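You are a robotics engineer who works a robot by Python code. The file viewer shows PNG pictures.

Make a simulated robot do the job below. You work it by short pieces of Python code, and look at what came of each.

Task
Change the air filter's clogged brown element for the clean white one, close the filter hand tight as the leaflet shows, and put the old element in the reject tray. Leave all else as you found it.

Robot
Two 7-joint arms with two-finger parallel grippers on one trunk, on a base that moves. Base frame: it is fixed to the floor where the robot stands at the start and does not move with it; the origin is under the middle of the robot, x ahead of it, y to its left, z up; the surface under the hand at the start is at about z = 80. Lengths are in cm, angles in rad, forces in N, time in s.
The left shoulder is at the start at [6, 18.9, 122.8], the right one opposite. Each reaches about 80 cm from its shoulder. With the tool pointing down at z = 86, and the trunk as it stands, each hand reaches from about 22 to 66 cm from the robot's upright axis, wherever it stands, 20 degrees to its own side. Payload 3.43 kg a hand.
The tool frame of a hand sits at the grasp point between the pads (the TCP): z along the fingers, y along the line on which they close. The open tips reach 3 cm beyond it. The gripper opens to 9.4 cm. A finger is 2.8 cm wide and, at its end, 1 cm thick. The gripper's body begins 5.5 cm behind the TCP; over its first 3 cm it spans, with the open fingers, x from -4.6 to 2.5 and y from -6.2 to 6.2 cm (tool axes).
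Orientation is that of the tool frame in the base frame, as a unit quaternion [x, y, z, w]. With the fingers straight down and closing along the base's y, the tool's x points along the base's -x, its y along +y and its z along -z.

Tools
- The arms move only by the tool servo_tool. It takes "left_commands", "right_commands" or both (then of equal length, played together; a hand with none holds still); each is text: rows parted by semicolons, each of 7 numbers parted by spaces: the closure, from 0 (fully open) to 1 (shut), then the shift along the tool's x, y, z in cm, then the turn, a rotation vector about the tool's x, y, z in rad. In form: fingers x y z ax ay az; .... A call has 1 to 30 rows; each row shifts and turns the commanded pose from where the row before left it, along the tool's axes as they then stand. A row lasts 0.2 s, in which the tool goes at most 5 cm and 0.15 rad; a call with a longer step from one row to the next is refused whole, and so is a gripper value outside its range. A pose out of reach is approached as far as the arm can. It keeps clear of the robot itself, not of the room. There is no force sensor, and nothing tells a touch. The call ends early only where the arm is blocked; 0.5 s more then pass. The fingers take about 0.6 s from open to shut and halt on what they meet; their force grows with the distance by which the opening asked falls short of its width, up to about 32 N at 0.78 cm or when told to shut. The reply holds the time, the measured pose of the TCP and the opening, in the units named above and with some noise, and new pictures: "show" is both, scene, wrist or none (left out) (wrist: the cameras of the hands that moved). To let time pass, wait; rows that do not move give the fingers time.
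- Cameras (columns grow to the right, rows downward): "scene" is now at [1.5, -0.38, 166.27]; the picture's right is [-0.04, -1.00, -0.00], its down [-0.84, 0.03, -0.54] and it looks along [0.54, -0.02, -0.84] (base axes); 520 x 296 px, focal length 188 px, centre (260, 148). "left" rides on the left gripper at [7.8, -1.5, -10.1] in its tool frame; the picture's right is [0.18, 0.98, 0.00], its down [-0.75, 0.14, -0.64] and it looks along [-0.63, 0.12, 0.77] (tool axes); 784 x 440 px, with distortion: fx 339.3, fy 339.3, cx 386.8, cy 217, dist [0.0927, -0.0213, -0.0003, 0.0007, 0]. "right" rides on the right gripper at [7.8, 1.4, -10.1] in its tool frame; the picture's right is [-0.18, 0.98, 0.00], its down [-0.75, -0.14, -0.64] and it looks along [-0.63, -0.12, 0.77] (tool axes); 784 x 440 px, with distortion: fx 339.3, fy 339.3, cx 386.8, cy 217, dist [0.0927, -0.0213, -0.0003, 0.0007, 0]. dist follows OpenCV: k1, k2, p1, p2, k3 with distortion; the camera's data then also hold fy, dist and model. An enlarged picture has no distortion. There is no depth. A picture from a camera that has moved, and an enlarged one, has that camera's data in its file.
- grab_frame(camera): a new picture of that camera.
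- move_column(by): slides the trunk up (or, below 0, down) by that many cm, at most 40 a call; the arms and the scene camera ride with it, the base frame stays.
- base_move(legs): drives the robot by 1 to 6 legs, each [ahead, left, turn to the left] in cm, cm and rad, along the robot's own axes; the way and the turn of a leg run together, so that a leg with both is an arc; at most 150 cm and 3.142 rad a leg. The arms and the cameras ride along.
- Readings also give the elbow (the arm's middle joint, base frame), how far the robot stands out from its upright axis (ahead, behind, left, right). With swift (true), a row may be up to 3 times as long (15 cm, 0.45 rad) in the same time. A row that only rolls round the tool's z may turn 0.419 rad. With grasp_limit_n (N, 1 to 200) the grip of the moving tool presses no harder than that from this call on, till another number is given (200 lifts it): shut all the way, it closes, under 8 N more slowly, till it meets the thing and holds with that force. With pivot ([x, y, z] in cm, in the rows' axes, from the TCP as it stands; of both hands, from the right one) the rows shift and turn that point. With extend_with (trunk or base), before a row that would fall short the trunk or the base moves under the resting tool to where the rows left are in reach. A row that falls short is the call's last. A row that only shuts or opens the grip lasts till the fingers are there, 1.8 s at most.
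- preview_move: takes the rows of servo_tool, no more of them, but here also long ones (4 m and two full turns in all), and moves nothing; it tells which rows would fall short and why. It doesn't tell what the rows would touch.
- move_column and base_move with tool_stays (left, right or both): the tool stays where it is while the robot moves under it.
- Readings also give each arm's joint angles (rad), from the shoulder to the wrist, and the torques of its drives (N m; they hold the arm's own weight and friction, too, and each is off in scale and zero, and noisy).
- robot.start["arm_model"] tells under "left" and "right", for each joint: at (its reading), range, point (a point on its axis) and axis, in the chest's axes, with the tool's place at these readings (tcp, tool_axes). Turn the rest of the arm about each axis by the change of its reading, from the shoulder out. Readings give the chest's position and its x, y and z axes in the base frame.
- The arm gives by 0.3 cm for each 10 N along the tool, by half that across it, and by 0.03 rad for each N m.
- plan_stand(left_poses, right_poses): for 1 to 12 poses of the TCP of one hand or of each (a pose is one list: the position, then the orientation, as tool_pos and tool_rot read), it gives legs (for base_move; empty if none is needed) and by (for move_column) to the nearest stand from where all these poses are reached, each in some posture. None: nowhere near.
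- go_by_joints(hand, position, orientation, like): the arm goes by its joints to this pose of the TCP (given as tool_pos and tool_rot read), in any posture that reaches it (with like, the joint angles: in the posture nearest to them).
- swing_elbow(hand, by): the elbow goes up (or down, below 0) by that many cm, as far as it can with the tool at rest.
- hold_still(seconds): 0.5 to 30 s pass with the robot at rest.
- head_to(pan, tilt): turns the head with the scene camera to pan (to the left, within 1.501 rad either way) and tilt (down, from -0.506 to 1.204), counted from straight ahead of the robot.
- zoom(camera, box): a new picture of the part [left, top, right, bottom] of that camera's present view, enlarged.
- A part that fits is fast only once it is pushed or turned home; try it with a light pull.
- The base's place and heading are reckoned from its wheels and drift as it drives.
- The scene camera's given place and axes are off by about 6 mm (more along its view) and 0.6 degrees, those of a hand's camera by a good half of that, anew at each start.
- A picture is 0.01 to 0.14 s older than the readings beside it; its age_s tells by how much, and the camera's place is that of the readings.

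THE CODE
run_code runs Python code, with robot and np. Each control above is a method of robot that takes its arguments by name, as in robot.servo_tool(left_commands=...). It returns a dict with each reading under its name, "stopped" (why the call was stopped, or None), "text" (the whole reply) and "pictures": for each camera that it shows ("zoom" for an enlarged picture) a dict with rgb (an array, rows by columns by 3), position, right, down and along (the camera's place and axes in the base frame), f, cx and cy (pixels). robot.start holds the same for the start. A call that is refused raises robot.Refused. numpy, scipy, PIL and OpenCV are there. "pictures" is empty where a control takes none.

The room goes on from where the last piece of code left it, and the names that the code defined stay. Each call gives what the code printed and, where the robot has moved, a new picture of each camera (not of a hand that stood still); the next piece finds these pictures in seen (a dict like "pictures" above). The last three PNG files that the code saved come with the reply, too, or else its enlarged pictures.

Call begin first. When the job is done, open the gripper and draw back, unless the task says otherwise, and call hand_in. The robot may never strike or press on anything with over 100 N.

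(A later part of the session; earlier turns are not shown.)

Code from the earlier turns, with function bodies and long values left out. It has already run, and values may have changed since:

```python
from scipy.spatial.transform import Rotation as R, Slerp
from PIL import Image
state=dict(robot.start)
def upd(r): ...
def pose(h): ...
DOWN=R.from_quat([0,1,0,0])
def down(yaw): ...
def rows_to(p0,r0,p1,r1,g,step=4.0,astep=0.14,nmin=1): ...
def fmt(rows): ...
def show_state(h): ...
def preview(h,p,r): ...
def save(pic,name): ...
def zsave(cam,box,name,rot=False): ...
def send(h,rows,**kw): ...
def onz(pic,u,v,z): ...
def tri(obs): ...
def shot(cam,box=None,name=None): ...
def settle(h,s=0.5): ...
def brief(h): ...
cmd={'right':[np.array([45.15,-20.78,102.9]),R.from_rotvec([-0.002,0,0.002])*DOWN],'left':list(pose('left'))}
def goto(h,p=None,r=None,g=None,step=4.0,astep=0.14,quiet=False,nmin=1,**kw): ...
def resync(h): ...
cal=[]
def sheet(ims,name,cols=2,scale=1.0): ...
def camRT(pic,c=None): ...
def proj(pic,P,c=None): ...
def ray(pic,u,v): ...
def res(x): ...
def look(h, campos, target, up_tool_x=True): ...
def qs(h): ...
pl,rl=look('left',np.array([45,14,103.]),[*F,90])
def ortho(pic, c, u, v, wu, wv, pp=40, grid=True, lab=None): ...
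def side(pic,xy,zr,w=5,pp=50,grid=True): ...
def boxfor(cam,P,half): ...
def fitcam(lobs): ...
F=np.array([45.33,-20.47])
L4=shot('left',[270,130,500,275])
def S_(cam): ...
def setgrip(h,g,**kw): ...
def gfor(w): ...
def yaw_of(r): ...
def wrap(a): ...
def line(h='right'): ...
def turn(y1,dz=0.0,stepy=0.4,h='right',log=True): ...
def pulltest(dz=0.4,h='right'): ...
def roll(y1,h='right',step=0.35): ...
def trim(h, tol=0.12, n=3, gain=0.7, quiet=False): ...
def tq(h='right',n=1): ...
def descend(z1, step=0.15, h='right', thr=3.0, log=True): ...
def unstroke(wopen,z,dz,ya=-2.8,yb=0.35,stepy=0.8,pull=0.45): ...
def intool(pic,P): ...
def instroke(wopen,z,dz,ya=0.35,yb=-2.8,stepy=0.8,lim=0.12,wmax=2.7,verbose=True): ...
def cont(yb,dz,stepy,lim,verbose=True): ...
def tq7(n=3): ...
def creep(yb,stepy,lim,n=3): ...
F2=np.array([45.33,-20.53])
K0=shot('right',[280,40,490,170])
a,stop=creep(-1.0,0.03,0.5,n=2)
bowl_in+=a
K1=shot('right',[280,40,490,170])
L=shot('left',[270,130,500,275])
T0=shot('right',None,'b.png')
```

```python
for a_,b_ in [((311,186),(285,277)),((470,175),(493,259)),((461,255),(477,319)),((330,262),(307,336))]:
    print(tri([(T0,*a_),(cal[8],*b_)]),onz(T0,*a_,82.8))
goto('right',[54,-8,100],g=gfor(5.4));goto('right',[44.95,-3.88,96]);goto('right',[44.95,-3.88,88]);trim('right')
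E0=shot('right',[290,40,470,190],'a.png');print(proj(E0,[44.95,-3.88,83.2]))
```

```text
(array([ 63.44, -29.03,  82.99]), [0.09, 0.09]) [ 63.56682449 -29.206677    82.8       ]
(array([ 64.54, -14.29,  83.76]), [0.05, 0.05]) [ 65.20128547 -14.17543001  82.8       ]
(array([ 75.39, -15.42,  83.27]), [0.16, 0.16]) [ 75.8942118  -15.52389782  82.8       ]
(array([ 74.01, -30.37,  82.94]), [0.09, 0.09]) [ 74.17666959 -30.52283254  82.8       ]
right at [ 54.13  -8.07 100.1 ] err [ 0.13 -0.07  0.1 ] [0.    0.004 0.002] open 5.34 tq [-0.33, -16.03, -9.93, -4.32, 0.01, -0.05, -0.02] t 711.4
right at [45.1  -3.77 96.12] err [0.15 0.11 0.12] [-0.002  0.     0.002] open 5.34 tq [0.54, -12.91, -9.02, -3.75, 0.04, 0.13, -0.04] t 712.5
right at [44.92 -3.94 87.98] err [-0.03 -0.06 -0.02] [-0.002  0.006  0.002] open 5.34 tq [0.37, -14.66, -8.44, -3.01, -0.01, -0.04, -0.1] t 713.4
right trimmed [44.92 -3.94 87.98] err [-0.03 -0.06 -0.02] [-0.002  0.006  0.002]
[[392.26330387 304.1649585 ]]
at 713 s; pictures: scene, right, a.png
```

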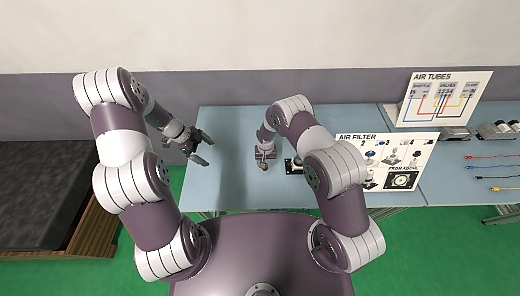

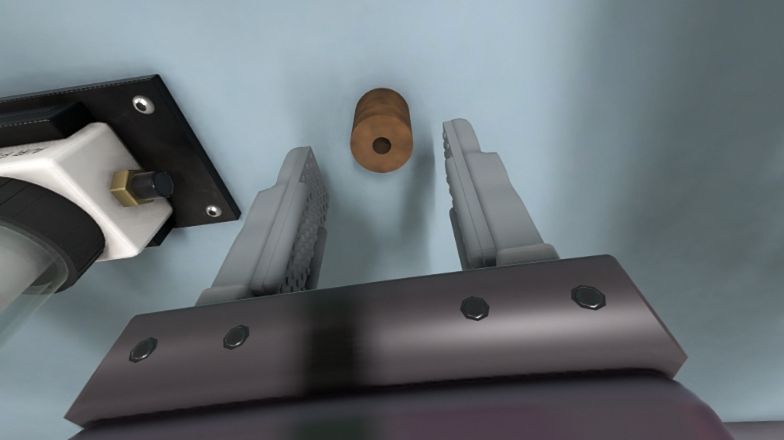

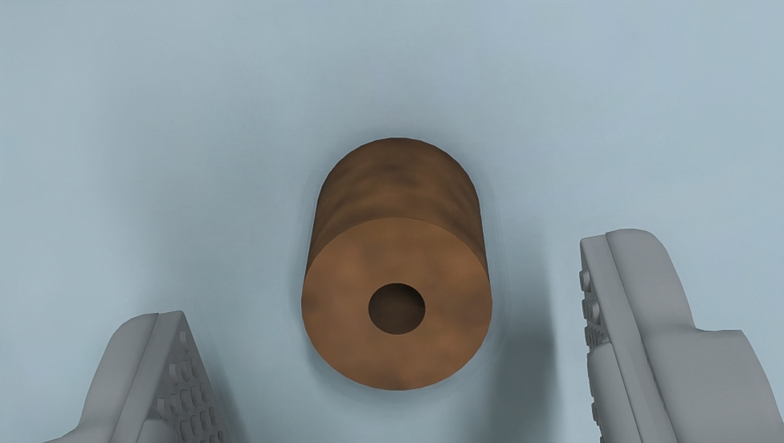

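```python
goto('right',[45.0,-3.82,84.4],step=1.5)
setgrip('right',gfor(3.5));setgrip('right',1.0,grasp_limit_n=12)
goto('right',[45.0,-3.82,92],step=2)
goto('right',[57,-6,95])
for th in [0,0.15,0.25,0.35,0.45]:
    print(th);preview('right',[68.5-4.6*np.sin(th),-21.5,84.8],R.from_rotvec([0,-th,0])*DOWN)
print(state['chest position'])
```

```text
right at [45.   -3.95 84.52] err [ 0.   -0.13  0.12] [0.    0.004 0.002] open 5.34 tq [-0.13, -15.09, -8.12, -2.58, 0.02, -0.05, -0.04] t 714.3
right grip 0.6276595744680851 open 3.44 at [44.97 -3.97 84.55] tq [0.05, -14.61, -8.41, -2.88, 0.0, 0.01, -0.05]
right grip 1.0 open 2.92 at [45.04 -4.   84.54] tq [-0.06, -14.46, -8.31, -2.92, -0.03, -0.01, -0.01]
right at [44.74 -3.76 92.02] err [-0.26  0.06  0.02] [-0.002  0.002  0.002] open 2.92 tq [0.32, -13.63, -9.01, -3.41, -0.05, -0.11, -0.03] t 718.3
right at [56.94 -5.92 95.13] err [-0.06  0.08  0.13] [-0.002  0.002 -0.008] open 2.92 tq [0.22, -17.12, -10.33, -4.71, -0.07, 0.02, -0.02] t 719.6
0
right hand would fall short: row 1 (row 1: joint 6 at its end (1 is at the shoulder); short by 12.2 cm and 0.0 rad; no clear posture reaches the last pose from here; it does with the base 10.0 cm ahead and 0.0 to the left and the trunk moved by -15.0; with extend_with the robot looks for a place from which the rows are in reach)
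0.15
right hand would fall short: row 1 (row 1: joint 6 at its end (1 is at the shoulder); short by 4.4 cm and 0.035 rad; no clear posture reaches the last pose from here; it does with the base 10.0 cm ahead and 0.0 to the left; it does with the tool turned by [0.0, -0.524, 0.0] rad about the base axes; with extend_with the robot looks for a place from which the rows are in reach)
0.25
every row is in reach
0.35
every row is in reach
0.45
every row is in reach
[0.27, -0.01, 122.74]
at 720 s; pictures: scene, right
```

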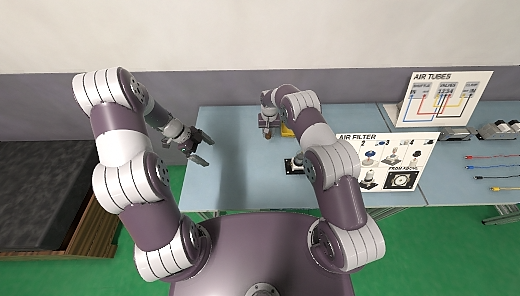

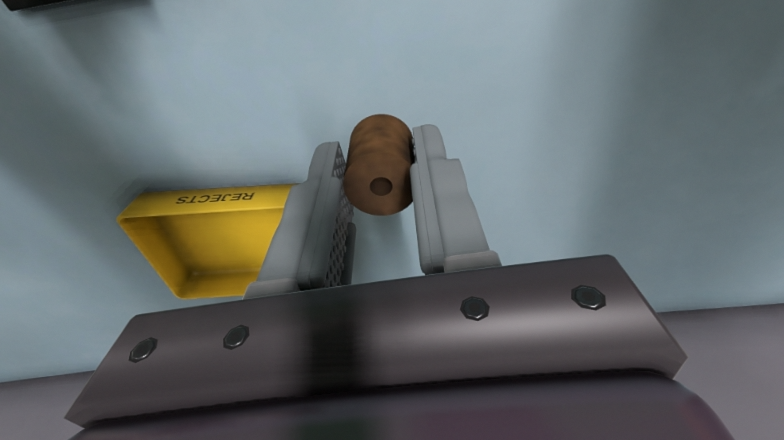

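```python
RT=R.from_rotvec([0,-0.32,0])*DOWN
goto('right',[63,-17,92],RT,step=3);qs('right')
preview('right',[67.5,-21.8,90],RT)
goto('right',[67.5,-21.8,90],RT,step=2);qs('right')
```

```text
right at [ 63.1  -17.08  92.15] err [ 0.1  -0.08  0.15] [0.    0.001 0.   ] open 2.92 tq [-0.36, -16.76, -10.58, -5.11, -0.06, -0.31, -0.02] t 721.2
right q [-0.037, 1.021, 0.424, 0.963, -0.035, 0.41, 0.068]
every row is in reach
right at [ 67.57 -21.88  90.18] err [ 0.07 -0.08  0.18] [-0.002 -0.003 -0.002] open 2.92 tq [-0.15, -17.84, -10.99, -5.63, 0.02, -0.34, -0.06] t 723.3
right q [0.052, 1.325, 0.229, 0.668, 0.028, 0.595, -0.072]
at 723 s; pictures: scene, right
```

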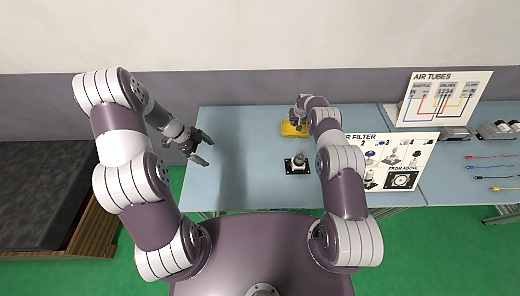

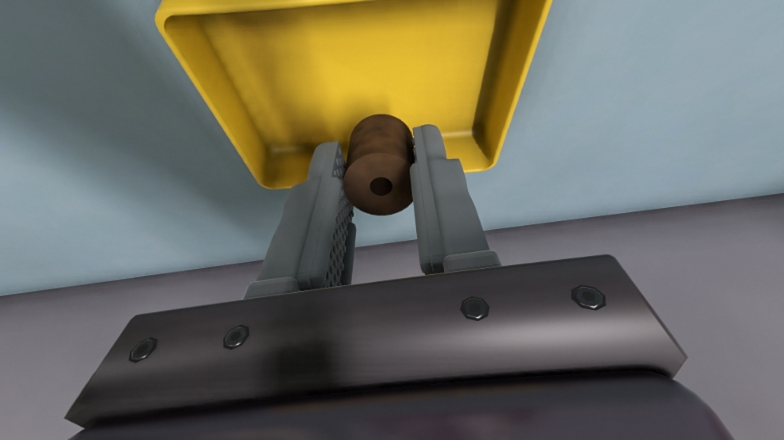

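```python
goto('right',[67.5,-21.8,86.0],step=1.2)
print(descend(84.6,0.14,thr=2.0))
```

```text
right at [ 67.69 -21.68  86.07] err [0.19 0.12 0.07] [-0.002 -0.003 -0.   ] open 2.92 tq [0.03, -18.17, -10.83, -5.5, 0.0, -0.32, -0.08] t 725.3
cmd z 85.86 z 85.84 dxy [0.13 0.14] sum -29.3 [ -0.25 -18.42 -10.86  -5.53  -0.06  -0.36  -0.01]
cmd z 85.72 z 85.79 dxy [ 0.17 -0.06] sum -28.8 [ -0.33 -18.31 -10.53  -5.16  -0.01  -0.29  -0.02]
cmd z 85.58 z 85.68 dxy [-0.01 -0.12] sum -29.7 [  0.32 -18.95 -10.79  -5.36   0.1   -0.44  -0.1 ]
cmd z 85.44 z 85.53 dxy [0.31 0.04] sum -29.2 [ -0.2  -18.45 -10.8   -5.53  -0.06  -0.36   0.  ]
cmd z 85.30 z 85.45 dxy [0.28 0.05] sum -29.1 [ -0.28 -18.7  -10.43  -5.37  -0.05  -0.46  -0.03]
cmd z 85.16 z 85.21 dxy [0.25 0.  ] sum -29.3 [ -0.44 -16.96 -12.31  -6.31   0.12   0.06  -0.07]
cmd z 85.02 z 85.11 dxy [0.2  0.17] sum -25.4 [ -0.57 -16.7   -8.67  -4.04   0.01  -0.06  -0.02]
True
at 731 s; pictures: scene, right
```

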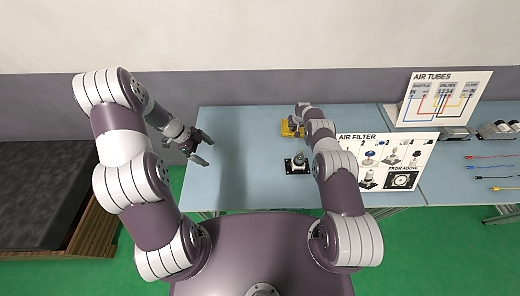

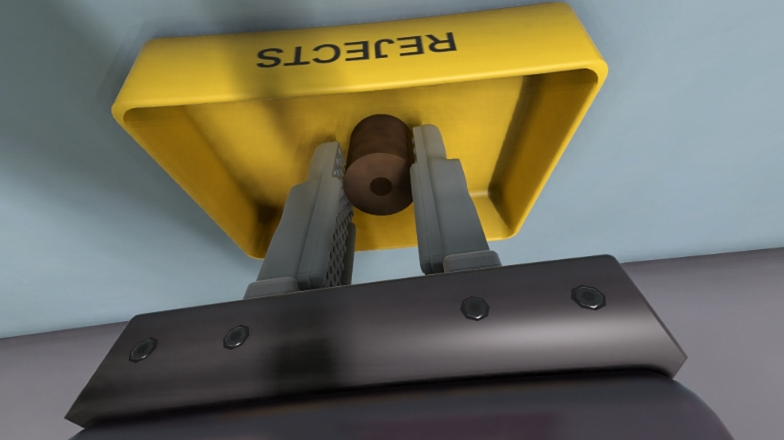

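```python
goto('right',cmd['right'][0]+[0,0,0.08],quiet=True)
setgrip('right',gfor(3.6));setgrip('right',gfor(5.5));upd(robot.hold_still(seconds=1))
goto('right',[65.5,-21.8,91.5],step=1.5)
goto('right',[60,-15,98],R.from_rotvec([0,-0.2,0])*DOWN,g=0.0,grasp_limit_n=200)
goto('right',[52,-12,104],DOWN);goto('right',[38,-19,110],DOWN);qs('right')
goto('left',[38,22,110],down(-1.2))
upd(robot.hold_still(seconds=2))
zsave('scene',[240,105,345,185],'a.png')
zsave('right',[270,20,510,280],'b.png',True)
```

```text
right grip 0.6170212765957447 open 3.63 at [ 67.56 -21.68  85.18] tq [0.08, -18.26, -10.69, -5.42, 0.04, -0.35, -0.06]
right grip 0.4148936170212766 open 5.55 at [ 67.56 -21.8   85.18] tq [0.02, -18.28, -10.57, -5.39, 0.03, -0.38, -0.03]
right at [ 65.45 -21.87  91.3 ] err [-0.05 -0.07 -0.2 ] [-0.002 -0.005 -0.   ] open 5.55 tq [-0.31, -17.94, -10.83, -5.1, -0.04, -0.3, -0.01] t 735.9
right at [ 60.06 -15.11  97.89] err [ 0.06 -0.11 -0.11] [ 0.    -0.002 -0.002] open 9.37 tq [0.37, -15.9, -10.75, -5.06, 0.07, -0.16, -0.08] t 737.7
right at [ 51.9  -12.02 104.04] err [-0.1  -0.02  0.04] [-0.002 -0.004 -0.002] open 9.37 tq [-0.11, -14.37, -9.97, -4.76, 0.0, -0.06, -0.07] t 738.7
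right at [ 38.19 -19.08 109.87] err [ 0.19 -0.08 -0.13] [ 0.    -0.004 -0.002] open 9.37 tq [0.25, -7.93, -8.44, -4.4, -0.04, 0.01, 0.0] t 740.1
right q [0.005, 0.033, 0.574, 1.866, 0.002, 0.665, -0.005]
left at [ 37.78  21.94 110.29] err [-0.22 -0.06  0.29] [-0.001 -0.004  0.002] open 9.39 tq [0.02, -9.46, -6.24, -2.91, -0.1, -0.01, 0.0] t 741.7
at 744 s; pictures: scene, right, left, a.png, b.png
```

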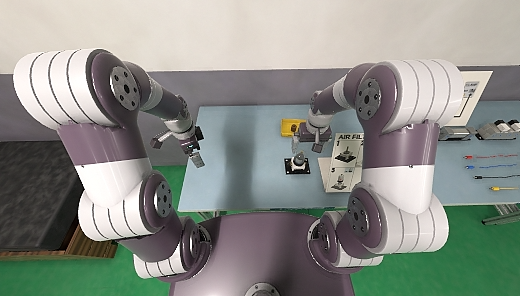

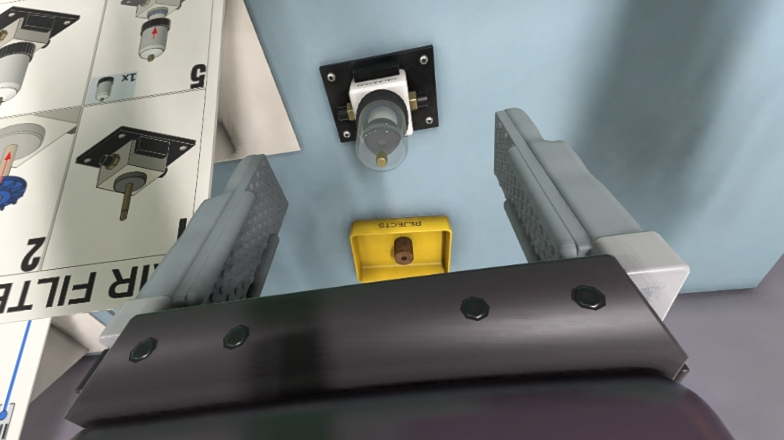

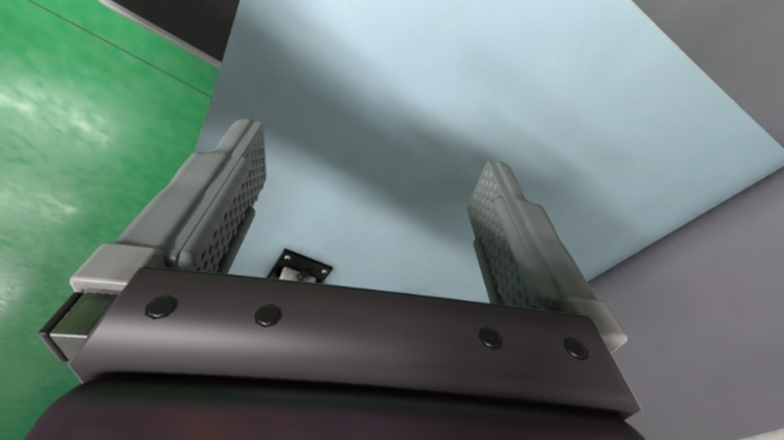

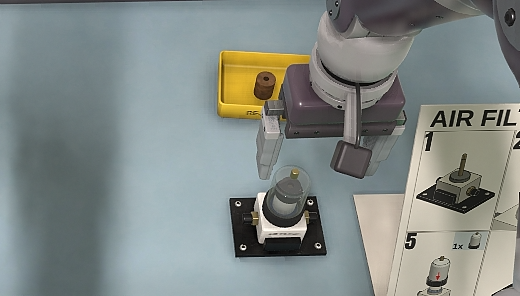

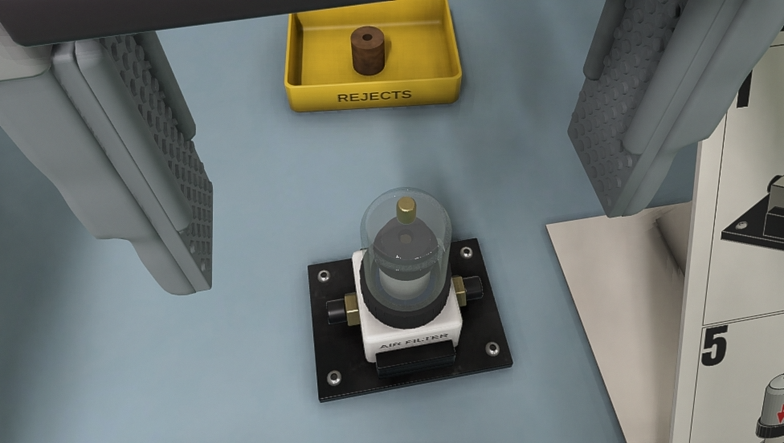

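Request:
hand_in()

```text
Handed in.
```

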